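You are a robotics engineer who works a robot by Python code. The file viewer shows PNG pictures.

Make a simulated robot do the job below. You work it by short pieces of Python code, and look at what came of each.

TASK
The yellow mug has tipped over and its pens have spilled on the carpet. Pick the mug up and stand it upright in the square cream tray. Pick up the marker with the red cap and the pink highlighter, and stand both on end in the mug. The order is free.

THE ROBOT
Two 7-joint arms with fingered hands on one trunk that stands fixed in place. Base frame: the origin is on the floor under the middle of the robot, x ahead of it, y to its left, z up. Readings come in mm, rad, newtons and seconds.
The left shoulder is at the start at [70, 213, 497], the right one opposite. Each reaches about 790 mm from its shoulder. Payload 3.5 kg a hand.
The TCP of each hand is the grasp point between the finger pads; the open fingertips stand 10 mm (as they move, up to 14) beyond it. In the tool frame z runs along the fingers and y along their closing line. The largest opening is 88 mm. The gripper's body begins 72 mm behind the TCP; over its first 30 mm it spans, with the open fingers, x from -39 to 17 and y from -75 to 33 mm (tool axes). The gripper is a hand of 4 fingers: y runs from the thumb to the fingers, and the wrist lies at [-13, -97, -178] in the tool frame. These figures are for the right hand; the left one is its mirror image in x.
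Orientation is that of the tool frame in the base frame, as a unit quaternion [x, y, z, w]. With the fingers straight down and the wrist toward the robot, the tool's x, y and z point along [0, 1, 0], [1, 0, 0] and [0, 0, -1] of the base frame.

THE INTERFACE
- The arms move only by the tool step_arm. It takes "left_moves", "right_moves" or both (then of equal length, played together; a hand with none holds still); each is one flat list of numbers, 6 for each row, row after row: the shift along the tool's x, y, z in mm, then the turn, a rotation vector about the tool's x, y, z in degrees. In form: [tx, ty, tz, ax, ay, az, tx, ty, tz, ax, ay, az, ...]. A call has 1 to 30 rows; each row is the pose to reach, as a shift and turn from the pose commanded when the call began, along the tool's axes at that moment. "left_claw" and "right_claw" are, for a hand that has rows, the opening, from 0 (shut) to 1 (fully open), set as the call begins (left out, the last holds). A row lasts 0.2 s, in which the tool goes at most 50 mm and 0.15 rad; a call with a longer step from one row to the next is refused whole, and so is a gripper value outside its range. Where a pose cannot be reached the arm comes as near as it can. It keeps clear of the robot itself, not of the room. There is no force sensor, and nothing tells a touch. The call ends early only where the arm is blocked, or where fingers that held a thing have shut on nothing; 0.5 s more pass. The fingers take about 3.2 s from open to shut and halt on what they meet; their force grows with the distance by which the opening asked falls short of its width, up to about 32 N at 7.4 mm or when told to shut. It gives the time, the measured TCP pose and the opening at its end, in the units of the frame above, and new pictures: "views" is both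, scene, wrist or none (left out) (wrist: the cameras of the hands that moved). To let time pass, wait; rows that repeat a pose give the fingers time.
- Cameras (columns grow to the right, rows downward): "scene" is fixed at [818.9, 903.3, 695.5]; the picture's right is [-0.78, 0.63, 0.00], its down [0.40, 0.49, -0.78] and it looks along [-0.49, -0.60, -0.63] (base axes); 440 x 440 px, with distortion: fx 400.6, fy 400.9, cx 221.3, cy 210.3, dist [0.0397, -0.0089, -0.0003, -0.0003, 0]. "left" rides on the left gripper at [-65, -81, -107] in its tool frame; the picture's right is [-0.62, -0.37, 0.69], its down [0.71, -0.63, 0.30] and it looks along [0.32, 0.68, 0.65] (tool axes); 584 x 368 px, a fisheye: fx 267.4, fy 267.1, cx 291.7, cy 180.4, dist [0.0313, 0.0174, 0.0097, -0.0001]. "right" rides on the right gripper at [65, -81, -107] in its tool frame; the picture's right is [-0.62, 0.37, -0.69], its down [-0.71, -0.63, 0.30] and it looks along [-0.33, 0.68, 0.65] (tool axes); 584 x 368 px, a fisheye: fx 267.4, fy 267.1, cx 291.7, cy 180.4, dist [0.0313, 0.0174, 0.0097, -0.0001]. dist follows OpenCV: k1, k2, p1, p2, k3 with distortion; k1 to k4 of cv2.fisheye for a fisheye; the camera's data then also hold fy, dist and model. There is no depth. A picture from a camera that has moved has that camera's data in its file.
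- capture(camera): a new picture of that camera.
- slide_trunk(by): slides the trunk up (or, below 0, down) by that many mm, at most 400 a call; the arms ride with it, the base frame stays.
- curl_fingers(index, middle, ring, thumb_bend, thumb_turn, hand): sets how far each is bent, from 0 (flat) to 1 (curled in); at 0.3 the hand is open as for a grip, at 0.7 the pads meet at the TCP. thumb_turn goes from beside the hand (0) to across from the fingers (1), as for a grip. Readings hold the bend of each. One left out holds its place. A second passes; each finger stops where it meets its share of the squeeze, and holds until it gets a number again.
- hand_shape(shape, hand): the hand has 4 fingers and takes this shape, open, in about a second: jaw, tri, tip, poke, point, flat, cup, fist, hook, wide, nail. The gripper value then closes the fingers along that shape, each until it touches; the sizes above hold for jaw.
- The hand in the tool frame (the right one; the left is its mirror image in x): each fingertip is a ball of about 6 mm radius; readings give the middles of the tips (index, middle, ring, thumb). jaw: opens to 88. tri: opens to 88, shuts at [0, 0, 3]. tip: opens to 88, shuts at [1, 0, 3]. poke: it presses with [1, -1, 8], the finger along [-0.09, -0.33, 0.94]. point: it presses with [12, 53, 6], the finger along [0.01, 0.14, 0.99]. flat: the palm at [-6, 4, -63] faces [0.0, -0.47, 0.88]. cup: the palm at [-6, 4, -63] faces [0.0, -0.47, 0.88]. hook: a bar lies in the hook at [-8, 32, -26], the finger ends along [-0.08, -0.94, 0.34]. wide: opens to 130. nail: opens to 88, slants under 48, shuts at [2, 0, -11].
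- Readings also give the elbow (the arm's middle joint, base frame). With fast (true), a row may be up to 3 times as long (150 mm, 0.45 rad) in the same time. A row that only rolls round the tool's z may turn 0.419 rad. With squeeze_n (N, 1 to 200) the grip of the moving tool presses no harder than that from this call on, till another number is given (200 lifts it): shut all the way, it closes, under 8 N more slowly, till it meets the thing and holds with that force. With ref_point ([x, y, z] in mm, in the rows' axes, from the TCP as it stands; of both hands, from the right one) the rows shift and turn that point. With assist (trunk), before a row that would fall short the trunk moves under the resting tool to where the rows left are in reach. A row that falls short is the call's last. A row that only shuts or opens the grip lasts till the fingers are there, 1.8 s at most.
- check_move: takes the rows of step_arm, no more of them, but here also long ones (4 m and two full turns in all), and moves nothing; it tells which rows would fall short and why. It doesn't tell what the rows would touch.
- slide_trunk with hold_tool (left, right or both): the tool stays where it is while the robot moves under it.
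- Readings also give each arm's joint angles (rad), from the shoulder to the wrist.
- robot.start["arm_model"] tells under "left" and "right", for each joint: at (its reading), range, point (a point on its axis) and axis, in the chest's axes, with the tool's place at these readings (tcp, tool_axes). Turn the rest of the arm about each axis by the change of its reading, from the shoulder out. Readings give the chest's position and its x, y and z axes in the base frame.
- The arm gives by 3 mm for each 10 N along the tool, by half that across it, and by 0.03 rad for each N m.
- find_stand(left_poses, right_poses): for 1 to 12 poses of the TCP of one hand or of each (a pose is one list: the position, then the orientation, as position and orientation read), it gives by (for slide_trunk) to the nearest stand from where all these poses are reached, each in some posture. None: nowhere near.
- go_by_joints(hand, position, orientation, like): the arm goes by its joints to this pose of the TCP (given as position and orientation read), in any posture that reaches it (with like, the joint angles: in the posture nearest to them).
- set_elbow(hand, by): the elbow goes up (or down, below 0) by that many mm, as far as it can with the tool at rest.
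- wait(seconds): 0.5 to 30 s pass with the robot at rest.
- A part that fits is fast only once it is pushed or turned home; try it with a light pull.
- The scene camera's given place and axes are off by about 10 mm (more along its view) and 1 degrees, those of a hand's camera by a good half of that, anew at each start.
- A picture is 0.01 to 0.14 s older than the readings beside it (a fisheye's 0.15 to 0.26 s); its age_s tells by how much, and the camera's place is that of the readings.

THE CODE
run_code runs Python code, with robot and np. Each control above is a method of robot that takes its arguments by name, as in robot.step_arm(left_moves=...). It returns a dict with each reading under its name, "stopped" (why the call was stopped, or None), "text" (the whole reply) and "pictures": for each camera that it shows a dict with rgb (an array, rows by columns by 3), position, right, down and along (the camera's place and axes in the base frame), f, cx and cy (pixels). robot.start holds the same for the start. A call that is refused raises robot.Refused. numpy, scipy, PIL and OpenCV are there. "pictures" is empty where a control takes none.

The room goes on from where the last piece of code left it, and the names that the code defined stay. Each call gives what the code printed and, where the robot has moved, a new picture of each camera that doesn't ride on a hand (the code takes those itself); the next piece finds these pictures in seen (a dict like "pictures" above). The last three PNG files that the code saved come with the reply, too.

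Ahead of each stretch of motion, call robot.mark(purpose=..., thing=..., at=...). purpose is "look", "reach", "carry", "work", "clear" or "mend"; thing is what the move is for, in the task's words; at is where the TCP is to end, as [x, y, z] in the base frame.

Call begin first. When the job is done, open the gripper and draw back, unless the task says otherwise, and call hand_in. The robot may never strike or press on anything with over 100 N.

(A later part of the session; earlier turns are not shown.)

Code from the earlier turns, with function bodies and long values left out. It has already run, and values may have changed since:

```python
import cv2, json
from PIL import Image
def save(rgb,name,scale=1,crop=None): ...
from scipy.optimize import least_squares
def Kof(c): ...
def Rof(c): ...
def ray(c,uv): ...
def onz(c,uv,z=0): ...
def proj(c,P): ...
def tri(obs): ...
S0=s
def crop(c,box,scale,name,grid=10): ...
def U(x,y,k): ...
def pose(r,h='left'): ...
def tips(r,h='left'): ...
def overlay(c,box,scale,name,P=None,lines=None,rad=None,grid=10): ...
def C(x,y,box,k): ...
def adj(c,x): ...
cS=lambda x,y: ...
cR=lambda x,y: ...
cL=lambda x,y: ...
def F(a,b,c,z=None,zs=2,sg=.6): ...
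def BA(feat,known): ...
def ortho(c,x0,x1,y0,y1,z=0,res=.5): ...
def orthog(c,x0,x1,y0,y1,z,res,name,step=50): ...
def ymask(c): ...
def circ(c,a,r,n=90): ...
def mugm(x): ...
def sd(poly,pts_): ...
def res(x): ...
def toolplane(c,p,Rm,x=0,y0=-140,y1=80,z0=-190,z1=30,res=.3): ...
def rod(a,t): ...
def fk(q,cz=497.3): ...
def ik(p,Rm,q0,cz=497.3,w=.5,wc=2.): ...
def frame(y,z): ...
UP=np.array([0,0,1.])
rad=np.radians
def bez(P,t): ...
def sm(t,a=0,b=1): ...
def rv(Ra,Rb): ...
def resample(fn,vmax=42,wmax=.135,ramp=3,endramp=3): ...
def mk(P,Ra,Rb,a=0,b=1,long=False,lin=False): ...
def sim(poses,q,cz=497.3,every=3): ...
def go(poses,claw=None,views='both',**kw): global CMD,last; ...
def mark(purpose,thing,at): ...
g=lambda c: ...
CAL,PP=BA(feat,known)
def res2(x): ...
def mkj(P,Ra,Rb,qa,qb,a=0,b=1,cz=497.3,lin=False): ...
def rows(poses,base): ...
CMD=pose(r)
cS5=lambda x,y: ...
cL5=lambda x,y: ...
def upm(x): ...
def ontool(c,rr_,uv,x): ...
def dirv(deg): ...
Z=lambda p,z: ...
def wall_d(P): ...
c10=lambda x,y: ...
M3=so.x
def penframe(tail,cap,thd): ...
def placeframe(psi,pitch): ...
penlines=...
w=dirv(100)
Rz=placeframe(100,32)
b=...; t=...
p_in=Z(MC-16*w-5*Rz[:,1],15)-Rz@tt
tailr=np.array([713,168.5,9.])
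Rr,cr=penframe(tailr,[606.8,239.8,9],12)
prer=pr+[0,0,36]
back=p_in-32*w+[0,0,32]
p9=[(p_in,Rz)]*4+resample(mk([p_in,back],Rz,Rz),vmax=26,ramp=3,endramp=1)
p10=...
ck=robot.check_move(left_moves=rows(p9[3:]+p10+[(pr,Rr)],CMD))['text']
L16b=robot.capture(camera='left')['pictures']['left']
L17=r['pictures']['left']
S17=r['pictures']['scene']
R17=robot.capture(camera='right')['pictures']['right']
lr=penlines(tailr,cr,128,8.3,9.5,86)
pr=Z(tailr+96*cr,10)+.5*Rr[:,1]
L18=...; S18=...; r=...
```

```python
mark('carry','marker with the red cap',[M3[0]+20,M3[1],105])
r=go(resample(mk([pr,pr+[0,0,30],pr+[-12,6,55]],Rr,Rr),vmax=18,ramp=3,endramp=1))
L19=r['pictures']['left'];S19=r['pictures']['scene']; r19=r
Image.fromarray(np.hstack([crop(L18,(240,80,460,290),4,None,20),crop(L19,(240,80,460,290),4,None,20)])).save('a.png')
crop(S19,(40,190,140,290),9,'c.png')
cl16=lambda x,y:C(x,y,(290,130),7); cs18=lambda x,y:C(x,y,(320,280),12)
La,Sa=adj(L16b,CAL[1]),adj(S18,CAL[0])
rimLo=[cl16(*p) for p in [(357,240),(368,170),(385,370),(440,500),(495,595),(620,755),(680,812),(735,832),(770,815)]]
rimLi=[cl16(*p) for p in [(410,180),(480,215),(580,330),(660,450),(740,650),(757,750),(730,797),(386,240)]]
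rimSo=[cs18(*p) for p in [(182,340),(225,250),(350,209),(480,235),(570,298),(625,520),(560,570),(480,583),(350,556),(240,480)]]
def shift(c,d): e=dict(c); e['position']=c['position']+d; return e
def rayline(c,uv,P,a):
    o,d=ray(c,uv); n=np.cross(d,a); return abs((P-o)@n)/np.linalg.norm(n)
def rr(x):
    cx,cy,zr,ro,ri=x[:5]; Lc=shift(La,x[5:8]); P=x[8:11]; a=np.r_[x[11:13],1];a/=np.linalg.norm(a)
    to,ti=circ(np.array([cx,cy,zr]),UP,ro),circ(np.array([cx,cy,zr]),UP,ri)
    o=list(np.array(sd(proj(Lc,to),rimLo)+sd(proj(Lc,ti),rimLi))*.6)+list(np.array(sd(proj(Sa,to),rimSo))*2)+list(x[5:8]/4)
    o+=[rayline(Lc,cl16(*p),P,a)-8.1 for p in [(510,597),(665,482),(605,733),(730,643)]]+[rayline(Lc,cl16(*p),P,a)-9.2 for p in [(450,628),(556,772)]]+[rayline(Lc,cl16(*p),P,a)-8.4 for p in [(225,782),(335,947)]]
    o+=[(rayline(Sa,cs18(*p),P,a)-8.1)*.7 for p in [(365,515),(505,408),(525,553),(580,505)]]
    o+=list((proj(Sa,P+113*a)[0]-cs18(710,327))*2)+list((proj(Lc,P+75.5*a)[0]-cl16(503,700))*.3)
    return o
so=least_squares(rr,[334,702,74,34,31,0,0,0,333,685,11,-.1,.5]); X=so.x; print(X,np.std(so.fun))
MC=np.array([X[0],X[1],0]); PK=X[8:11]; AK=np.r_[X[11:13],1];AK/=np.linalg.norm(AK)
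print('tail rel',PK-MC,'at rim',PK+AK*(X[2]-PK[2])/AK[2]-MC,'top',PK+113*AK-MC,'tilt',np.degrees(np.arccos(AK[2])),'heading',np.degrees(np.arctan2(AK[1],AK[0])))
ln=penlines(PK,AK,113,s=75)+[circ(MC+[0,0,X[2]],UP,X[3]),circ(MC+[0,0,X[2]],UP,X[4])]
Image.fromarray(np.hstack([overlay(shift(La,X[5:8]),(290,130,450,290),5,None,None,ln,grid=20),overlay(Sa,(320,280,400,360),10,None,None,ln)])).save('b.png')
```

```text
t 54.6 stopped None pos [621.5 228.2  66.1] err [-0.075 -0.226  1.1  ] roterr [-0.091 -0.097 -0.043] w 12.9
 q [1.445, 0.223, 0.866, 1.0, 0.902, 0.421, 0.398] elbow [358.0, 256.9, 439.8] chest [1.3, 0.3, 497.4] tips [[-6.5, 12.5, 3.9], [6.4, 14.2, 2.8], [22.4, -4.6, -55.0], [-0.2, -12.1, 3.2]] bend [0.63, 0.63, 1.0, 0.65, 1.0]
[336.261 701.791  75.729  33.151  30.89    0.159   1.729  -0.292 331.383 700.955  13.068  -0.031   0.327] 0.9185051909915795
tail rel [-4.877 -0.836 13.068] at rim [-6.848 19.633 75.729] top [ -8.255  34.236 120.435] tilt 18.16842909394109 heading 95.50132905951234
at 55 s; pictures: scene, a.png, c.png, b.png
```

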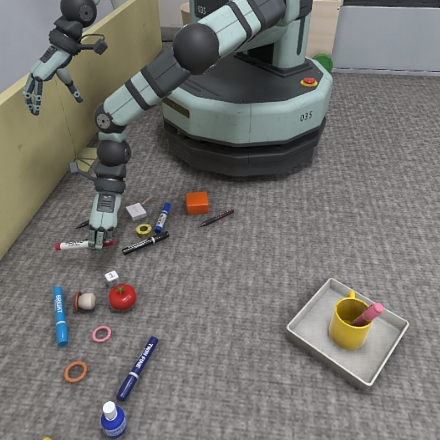

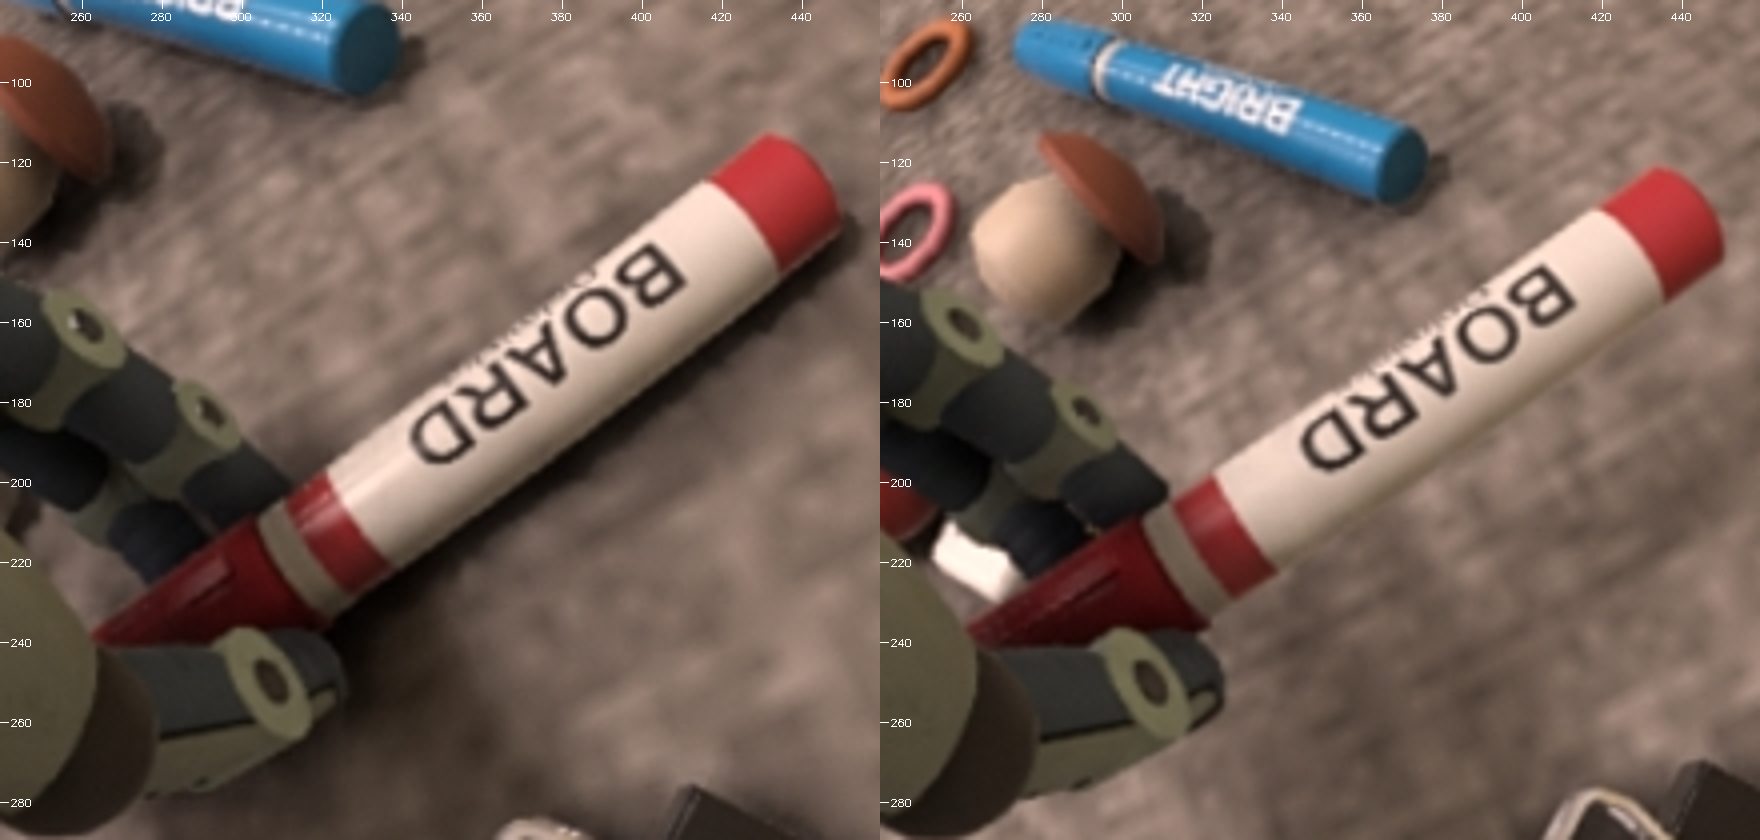

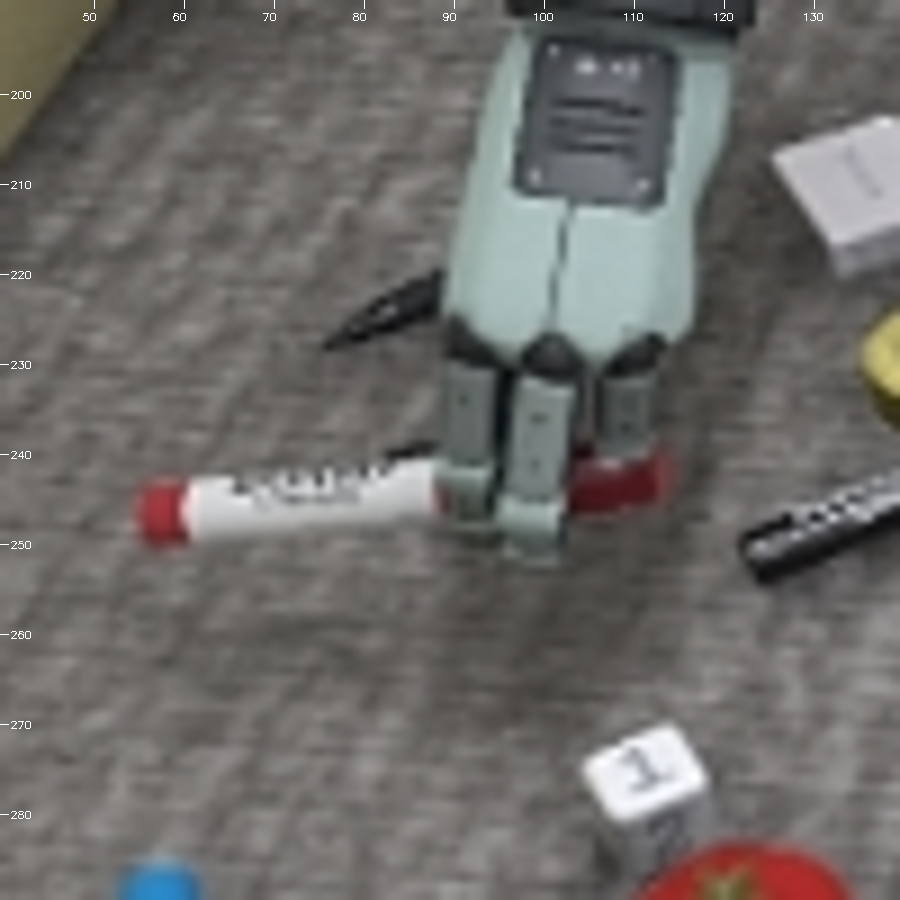

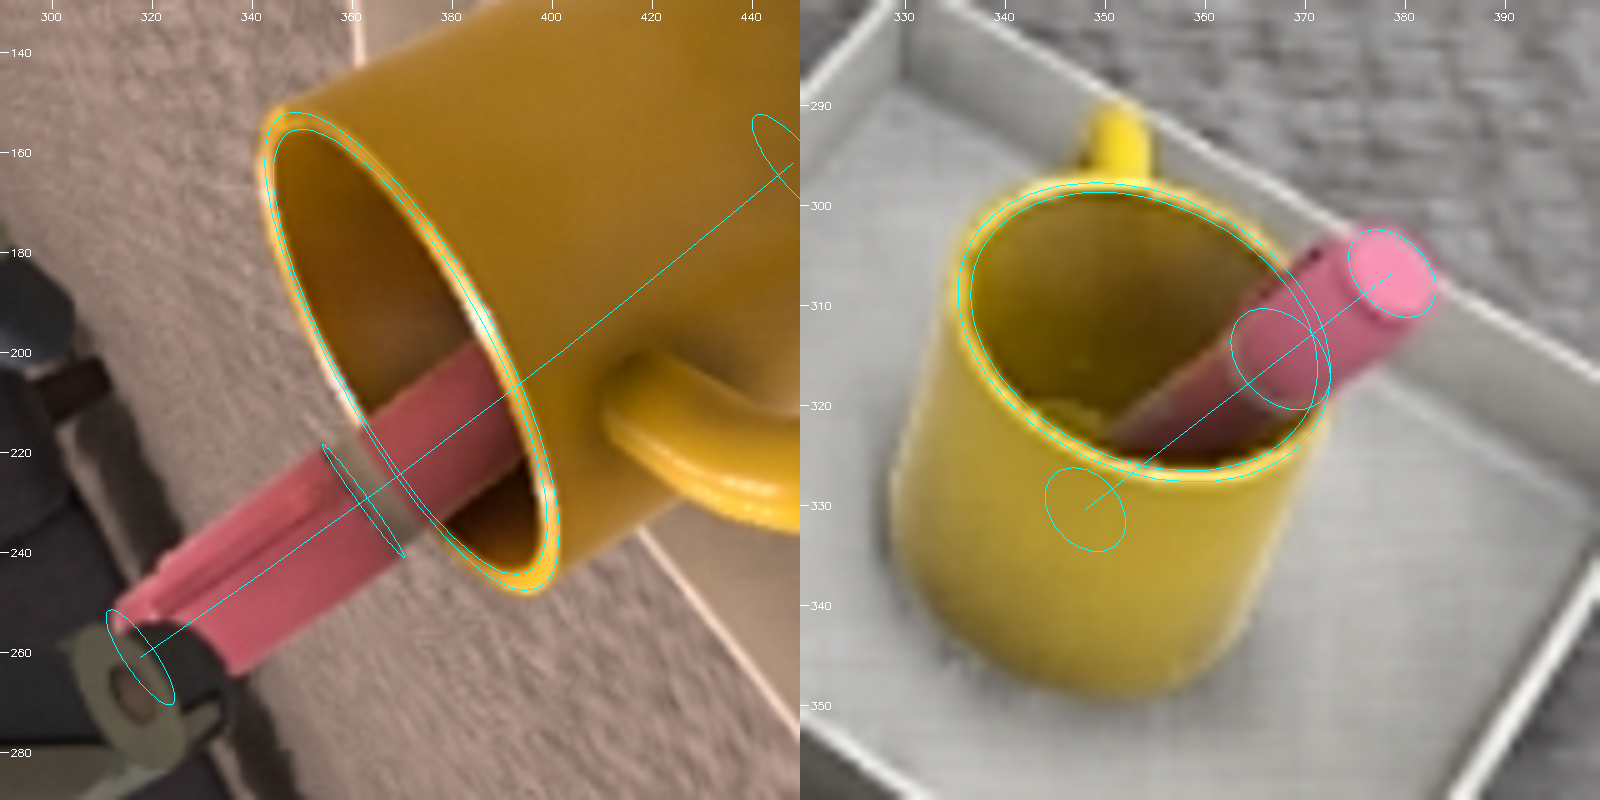

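```python
def fitpen(rr_,Lc,edges,tailc,Sc,s_tail,s_cap,x0=(-90,-3,25,.03,-.25)):
    p,Rm=pose(rr_)
    def f(x):
        a_t=np.r_[1,x[3:5]];a_t/=np.linalg.norm(a_t); P=p+Rm@x[:3]; a=Rm@a_t
        o=[rayline(Lc,e,P,a)-x[5] for e in edges]+list((proj(Lc,P)[0]-tailc)*.4)
        Ss=shift(Sc,x[6:9]); o+=list((proj(Ss,P)[0]-s_tail)*1.5)+list((proj(Ss,P+127*a)[0]-s_cap)*1.5)+list(x[6:9]/3)
        g=x[:3]-a_t*x[0]/a_t[0]; o+=[(g[1]-.5)/1.5,(g[2]-2.5)/2,(x[5]-8.1)/.5]
        return o
    so=least_squares(f,list(x0)+[8.1,0,0,0]); x=so.x; a=np.r_[1,x[3:5]];a/=np.linalg.norm(a); print('pen',x,np.std(so.fun)); return x[:3],a
c19=lambda x,y:C(x-880,y,(240,80),4)
tt,at=fitpen(r19,adj(L19,CAL[1]),[c19(*p) for p in [(1214,472),(1278,571),(1601,210),(1665,303),(1450,311),(1470,446)]],c19(1688,213),adj(S19,CAL[0]),C(146,516,(40,190),9),C(672,479,(40,190),9))
def aim(at,want,psi):
    R1=placeframe(psi,26); a=R1@at; want=want/np.linalg.norm(want); n=np.cross(a,want)
    return rod(n/np.linalg.norm(n),np.arcsin(np.linalg.norm(n)))@R1
want=np.array([3,14,63.]); Rz2=aim(at,want,102); print(Rz2)
p_pre=MC+[14,-8,93]-Rz2@tt; p_in=MC+[15,-11,13]-Rz2@tt; print(p_pre,p_in,p_in+Rz2@[-69,-89,-115])
P0=CMD[0]
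fn=mk([P0,P0+[-50,40,85],[480,480,205],p_pre+[25,-70,35],p_pre],Rr,Rz2,.06,.9)
for t_ in np.linspace(0,1,11):
    p,Rm=fn(t_); tl_=p+Rm@tt; print(p.round(),tl_.round(),round(np.linalg.norm((tl_-MC)[:2])),(p+Rm@[-69,-89,-115]).round())
p11=resample(fn,vmax=42,wmax=.13,ramp=2,endramp=4);print(len(p11))
ck=robot.check_move(left_moves=rows(p11+[(p_in,Rz2)],CMD))['text'];print(ck)
if 'every row is in reach' in ck and 85<np.linalg.norm(tt)<102:
    mark('carry','marker with the red cap',p_in)
    r=go(p11); r20=r
    L20=robot.capture(camera='left')['pictures']['left'];S20=r['pictures']['scene']
    p,Rm=pose(r)
    ln2=penlines(p+Rm@tt,Rm@at,127,8.1,9.3,85)+ln
    overlay(adj(L20,CAL[1]),(230,0,584,290),4,'a.png',None,ln2,grid=20)
    overlay(adj(S20,CAL[0]),(310,240,410,360),9,'b.png',None,ln2)
```

```text
pen [-87.635  -4.77   29.143   0.062  -0.3     7.868  -1.208  -0.59   -0.413] 0.44698858688288806
[[-0.07   0.978 -0.195]
 [ 0.472  0.205  0.858]
 [ 0.879 -0.031 -0.476]]
[354.431 711.112 183.745] [355.431 708.112 103.745] [295.604 558.719 100.629]
[622. 228.  65.] [695. 173.  55.] 639 [608. 130. 192.]
[599. 254.  97.] [672. 198.  86.] 605 [586. 155. 223.]
[573. 295. 125.] [643. 237. 107.] 556 [561. 187. 245.]
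[543. 347. 150.] [606. 287. 117.] 495 [532. 225. 255.]
[511. 405. 169.] [562. 346. 119.] 421 [498. 268. 254.]
[479. 466. 185.] [515. 413. 118.] 339 [458. 318. 244.]
[447. 527. 195.] [468. 484. 116.] 254 [414. 373. 230.]
[417. 584. 200.] [424. 553. 113.] 173 [371. 430. 215.]
[390. 635. 200.] [389. 614. 110.] 103 [334. 484. 202.]
[369. 678. 195.] [364. 661. 104.] 50 [309. 528. 192.]
[354. 711. 184.] [350. 694.  93.] 16 [295. 562. 181.]
17
every row is in reach
left fingertips at the last pose, as now bent (base frame): [[367.0, 710.0, 96.0], [367.0, 716.0, 108.0], [360.0, 670.0, 150.0], [342.0, 707.0, 103.0]]
t 58.5 stopped None pos [352.7 710.7 185.7] err [-1.731 -0.412  1.955] roterr [-0.27   0.051 -0.2  ] w 12.0
 q [2.054, 0.857, -0.412, 1.6, 0.192, 0.864, -1.044] elbow [248.4, 443.8, 558.8] chest [1.6, 1.4, 496.3] tips [[-6.6, 13.4, 3.6], [7.8, 13.1, 2.6], [22.5, -3.1, -55.9], [-1.6, -13.8, 3.3]] bend [0.63, 0.64, 1.0, 0.65, 1.0]
at 59 s; pictures: scene, a.png, b.png
```

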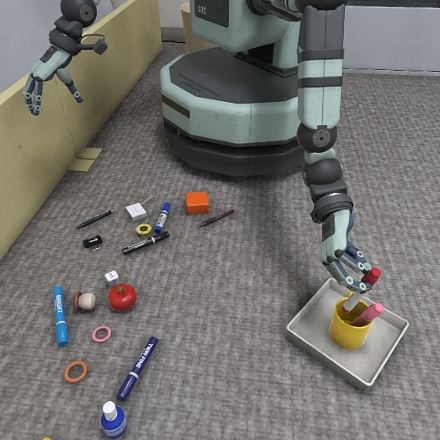

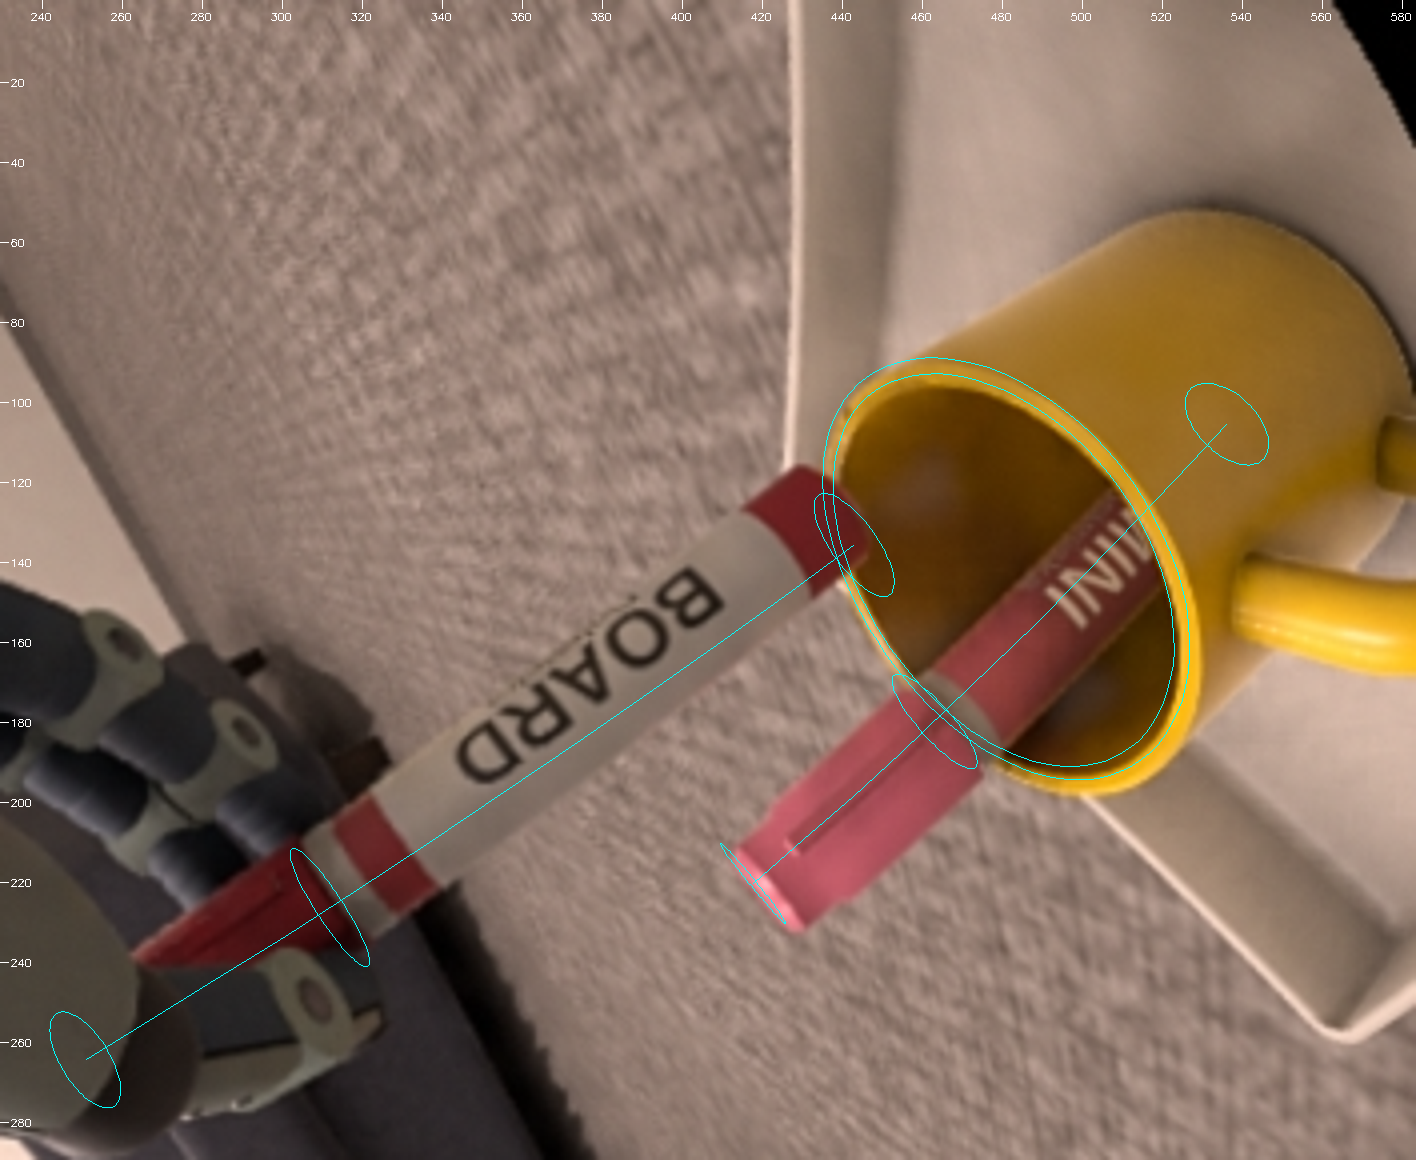

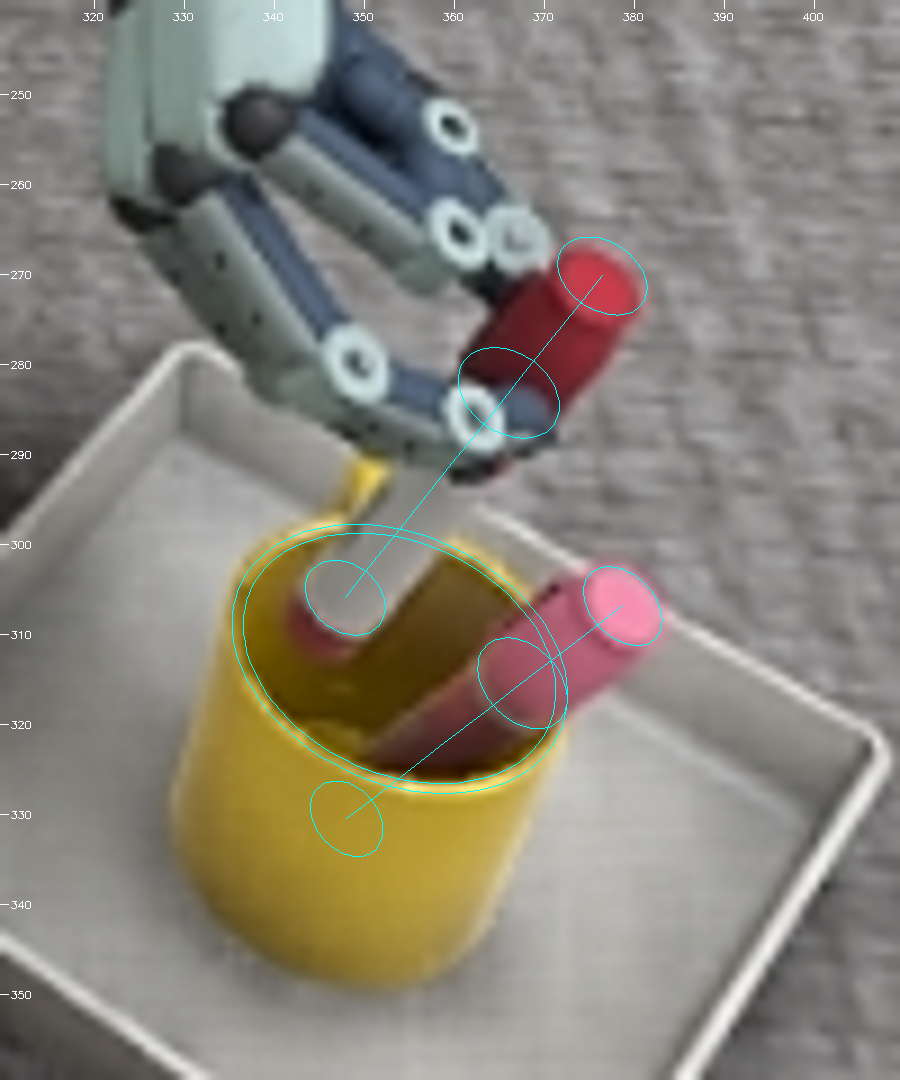

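```python
c20=lambda x,y:C(x,y,(230,0),4); s20=lambda x,y:C(x,y,(310,240),9)
Lb,Sb=adj(L20,CAL[1]),adj(S20,CAL[0])
rimI=[c20(*p) for p in [(842,470),(870,408),(930,385),(1010,405),(1110,485),(1170,600),(1180,680),(1150,752),(1085,776),(1020,757),(925,668),(870,580)]]
edg=[c20(*p) for p in [(366,795),(438,888),(742,510),(808,602),(550,652),(620,745)]]
p,Rm=pose(r20)
def f(x):
    Lc=shift(Lb,x[:3]); P=x[3:6]; a=np.r_[x[6:8],1];a/=np.linalg.norm(a); rad_=x[8]
    o=list(np.array(sd(proj(Lc,circ(MC+[0,0,X[2]],UP,30.6)),rimI))*.7)+list(x[:3]/3)
    o+=[(rayline(Lc,e,P,a)-rad_)*2 for e in edg]+[(rad_-8)/.4]+list((proj(Lc,P)[0]-c20(834,513))*.5)
    o+=list((proj(Sb,P)[0]-s20(324,626))*1.5)+list((proj(Sb,P+x[9]*a)[0]-s20(598,286))*1.5)+[(x[9]-126.5)/1.5]
    return o
so=least_squares(f,[0,0,0,355,694,93,0,.2,8,127]); x=so.x; print(x,np.std(so.fun))
PRd=x[3:6]; ARd=np.r_[x[6:8],1];ARd/=np.linalg.norm(ARd); print('tail rel',PRd-MC,'tool',Rm.T@(PRd-x[:3]-p))
ln2=penlines(PRd,ARd,x[9],8,9.3,85)+ln
Image.fromarray(np.hstack([overlay(shift(Lb,x[:3]),(250,40,570,280),4,None,None,ln2,grid=20),overlay(Sb,(320,240,400,360),8,None,None,ln2)])).save('a.png')
```

```text
[  0.065  -0.438   0.246 355.231 694.002  92.311  -0.004   0.219   7.789 126.669] 1.1931046734163133
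tail rel [18.971 -7.789 92.311] tool [-90.003   2.262  30.531]
at 59 s; pictures: a.png
```

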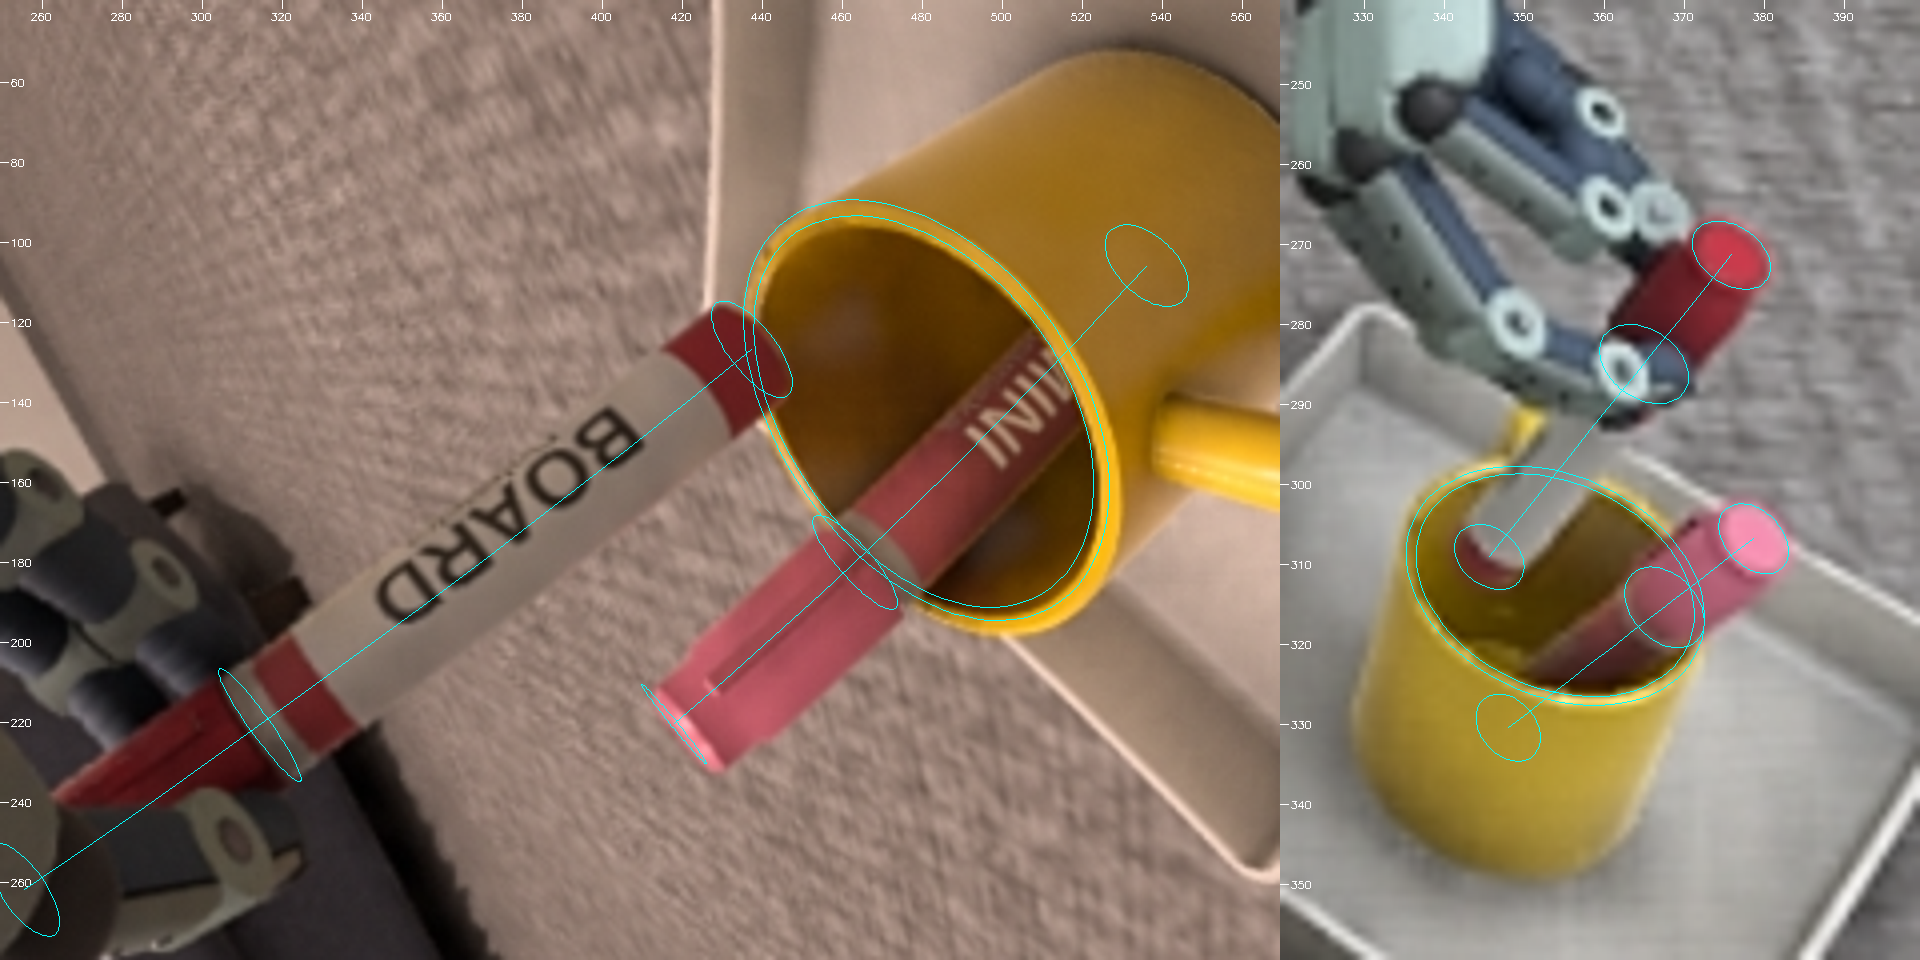

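```python
tt2=Rm.T@(PRd-x[:3]-p)
T0=CMD[0]+CMD[1]@tt2            # lower end, in commanded terms
T1=T0+np.array([14.5,-10.5,13.5])-np.array([19.7,-8,92.3])
Rz3=rod(np.array([1.,0,0]),rad(2))@Rz2
g_=mk([T0,Z(T1,T0[2]-6),Z(T1,T0[2]-25),T1],Rz2,Rz3)
fn=lambda t:(g_(t)[0]-g_(t)[1]@tt2,g_(t)[1])
mark('carry','marker with the red cap',fn(1)[0])
r=go(resample(fn,vmax=18,ramp=3,endramp=4)); r21=r
L21=r['pictures']['left'];S21=r['pictures']['scene']
p2_,Rm2=pose(r); ln2=penlines(p2_+Rm2@tt2,Rm2@Rm.T@ARd,127,8,9.3,85)+ln
overlay(adj(L21,CAL[1]),(200,40,554,330),4,'a.png',tips(r),ln2,rad=6,grid=20)
overlay(adj(S21,CAL[0]),(310,250,410,370),9,'b.png',tips(r),ln2,rad=6);
```

```text
t 60.2 stopped None pos [349.3 704.3 105.4] err [ 0.069 -1.032 -0.039] roterr [-0.52  -0.202  0.175] w 13.3
 q [1.641, 0.929, -0.059, 1.395, 0.244, 0.951, -1.03] elbow [247.3, 447.6, 480.0] chest [1.7, 1.4, 496.2] tips [[-6.6, 13.4, 3.6], [7.9, 12.6, 1.4], [22.5, -3.1, -55.9], [0.4, -12.2, 3.0]] bend [0.63, 0.64, 1.0, 0.65, 1.0]
at 60 s; pictures: scene, a.png, b.png
```

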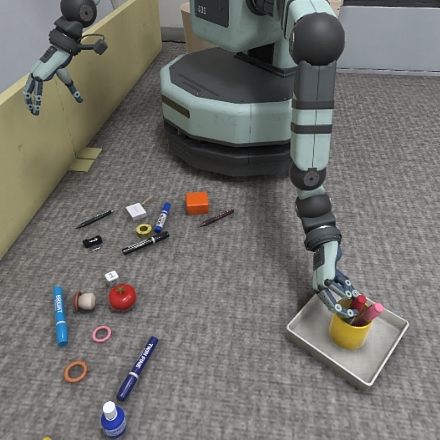

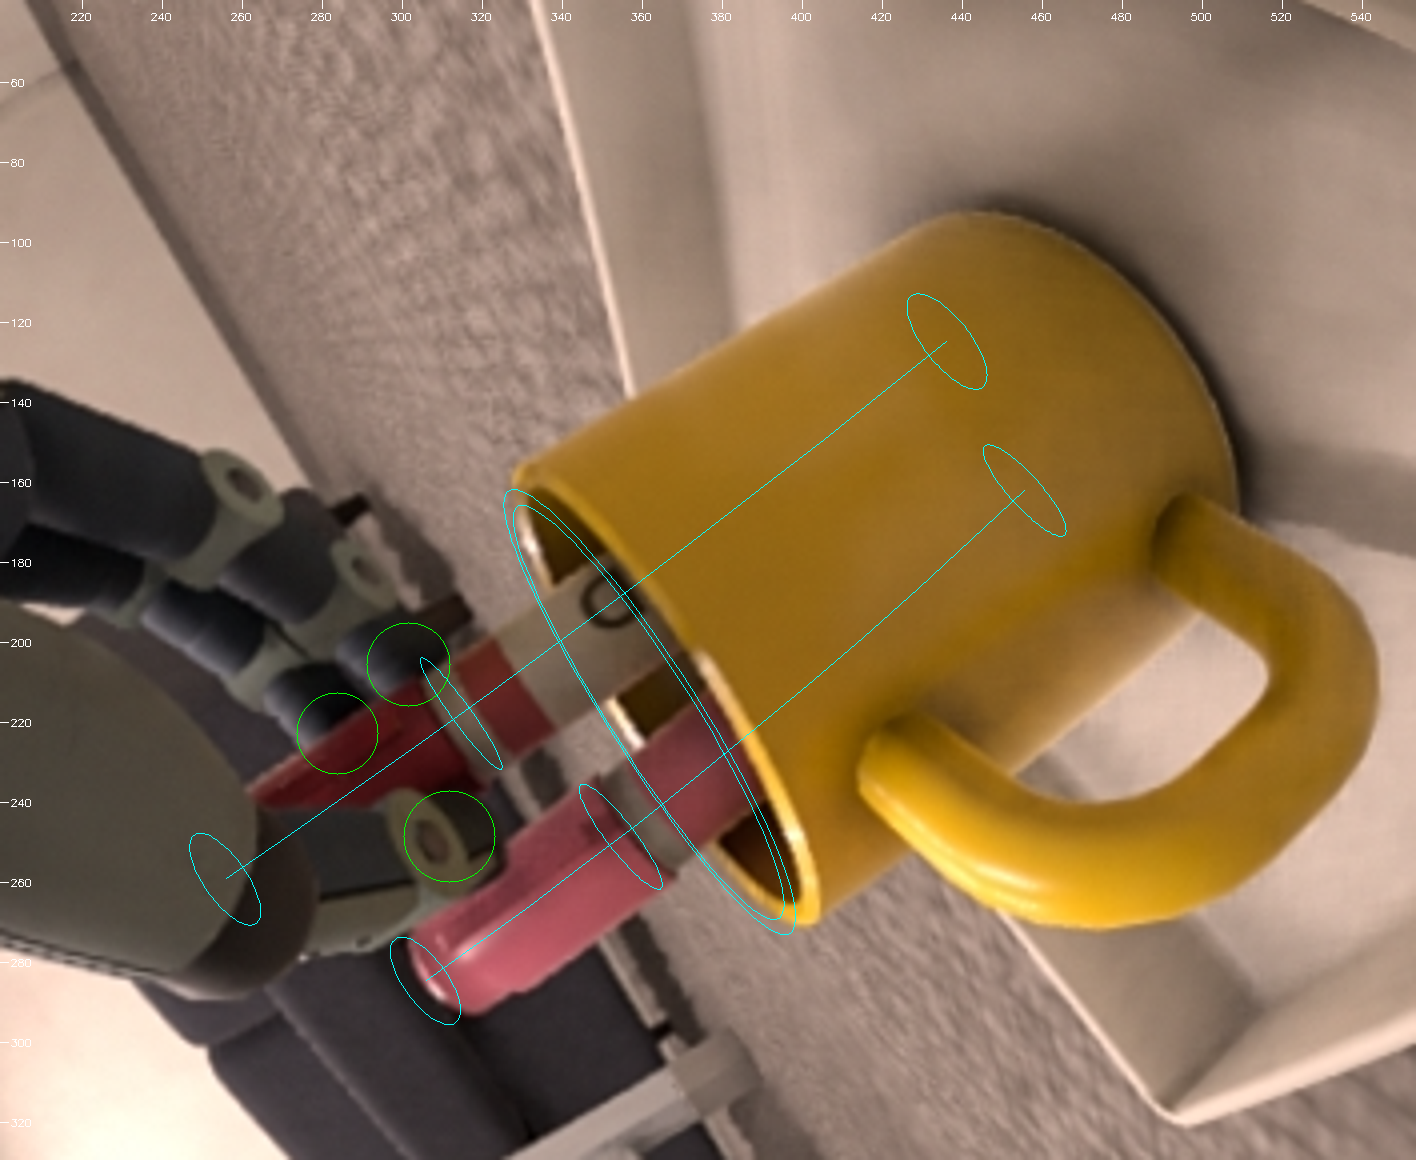

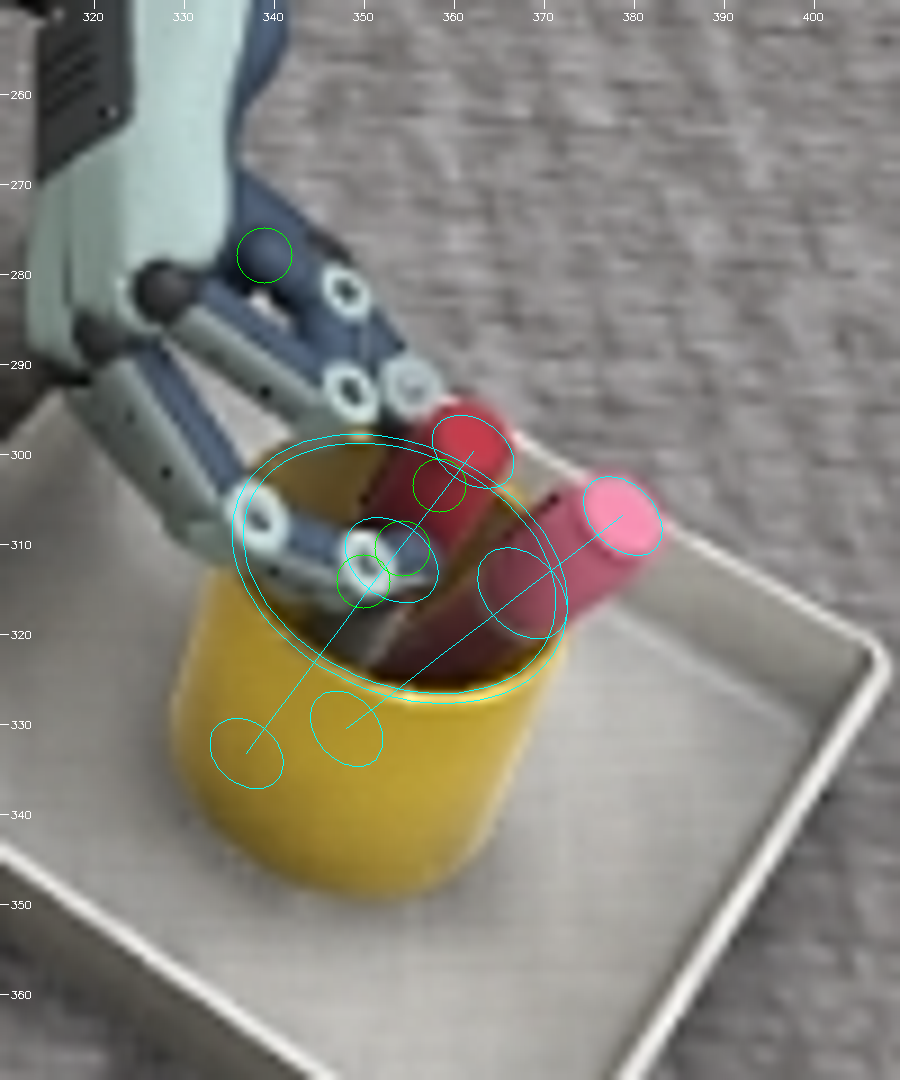

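```python
P0=CMD[0]-[0,0,1]; w=dirv(102); Pe=P0-125*w+[0,0,115]; Re=placeframe(102,48)
p12=[(P0,Rz3)]*5+resample(mk([P0,P0-50*w+[0,0,28],Pe],Rz3,Re,.3,1),vmax=34,ramp=3,endramp=3)
ck=robot.check_move(left_moves=rows(p12,CMD))['text'];print(ck)
if 'every row is in reach' in ck:
    mark('clear','marker with the red cap',Pe)
    r=go(p12,claw=1)
    L22=robot.capture(camera='left')['pictures']['left'];S22=robot.capture(camera='scene')['pictures']['scene']
    save(L22['rgb'],'a.png',2); crop(S22,(275,255,425,400),7,'b.png')
    save(np.hstack([S0['rgb'],S22['rgb']]),'c.png',2)
```

```text
every row is in reach
left fingertips at the last pose, as now bent (base frame): [[388.0, 582.0, 213.0], [386.0, 592.0, 224.0], [376.0, 561.0, 276.0], [361.0, 582.0, 218.0]]
t 65.5 stopped None pos [374.1 582.8 219.5] err [-1.12  -0.263  0.061] roterr [ 0.026 -0.253 -0.011] w 81.6
 q [2.515, 0.822, -0.419, 2.023, 0.337, 0.782, -0.944] elbow [200.5, 436.8, 639.5] chest [1.5, 1.2, 496.2] tips [[-7.1, 48.9, 2.7], [7.6, 49.7, 4.0], [21.2, -5.9, -45.5], [-0.8, -49.4, 1.3]] bend [0.3, 0.3, 0.95, 0.35, 0.97]
at 67 s; pictures: scene, a.png, b.png, c.png
```

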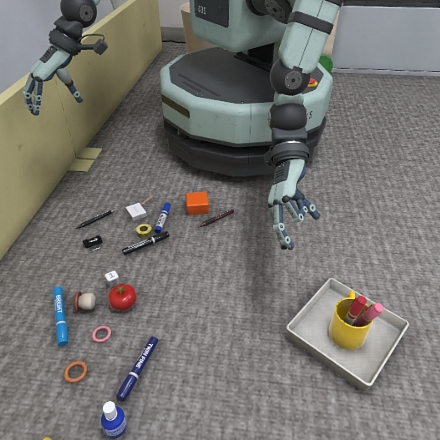

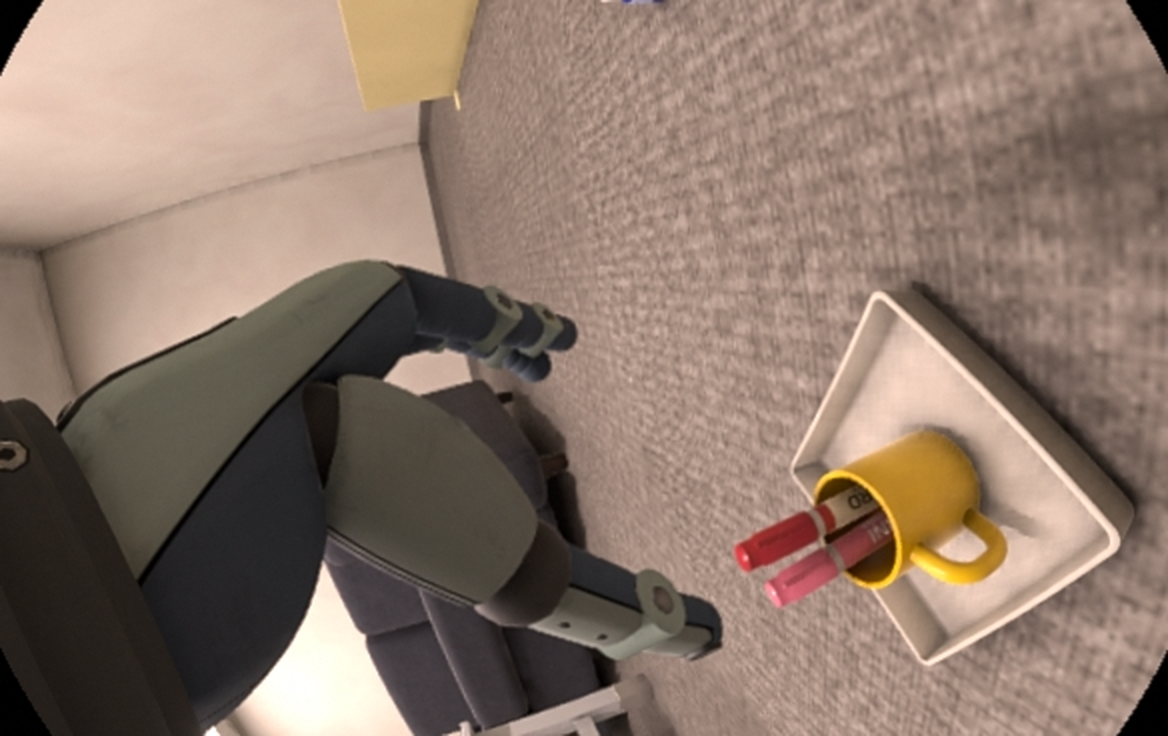

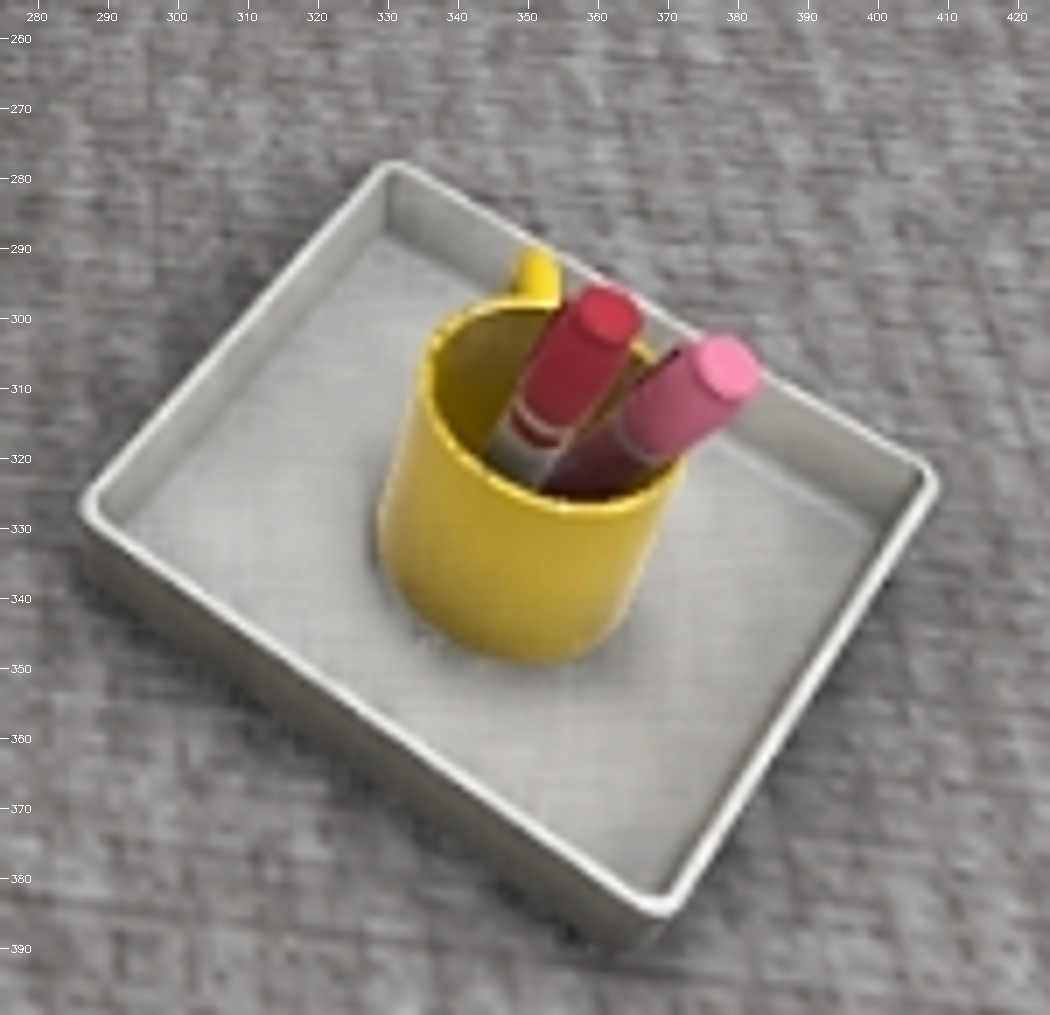

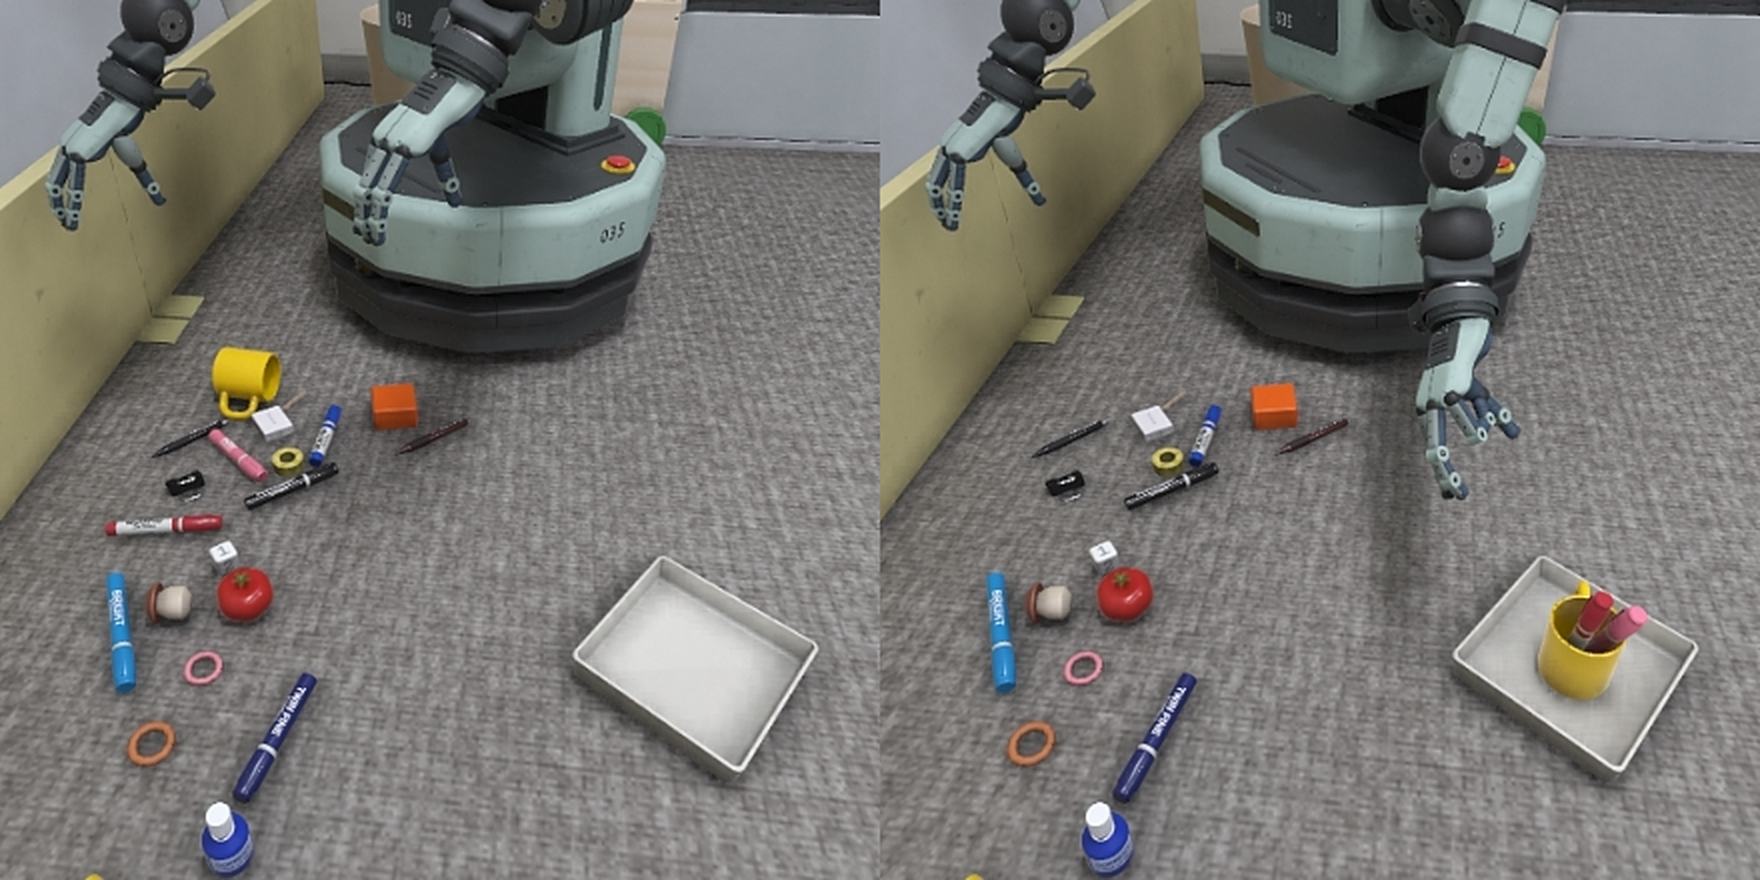

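```python
L23=robot.capture(camera='left')['pictures']['left'];S23=robot.capture(camera='scene')['pictures']['scene']
bl=lambda c:cv2.GaussianBlur(np.asarray(c['rgb']).astype(np.float32),(3,3),0)
print('change',np.abs(bl(S23)-bl(S22))[280:360,320:400].max(),np.abs(bl(L23)-bl(L22))[210:310,360:510].max())
for n,a,b_ in (('red',(609,315),(742,557)),('pink',(725,366),(773,594))):
    print(n,tri([(adj(S22,CAL[0]),C(*a,(275,255),7)),(adj(L22,CAL[1]),U(*b_,2))]))
Image.fromarray(np.hstack([crop(L22,(350,190,520,330),5,None,50),crop(L23,(350,190,520,330),5,None,50)])).save('a.png')
```

```text
change 2.5625 37.375
red (array([350.645, 713.118, 134.782]), [0.2, 0.2])
pink (array([326.921, 734.817, 118.167]), [0.0, 0.0])
at 69 s; pictures: a.png
```

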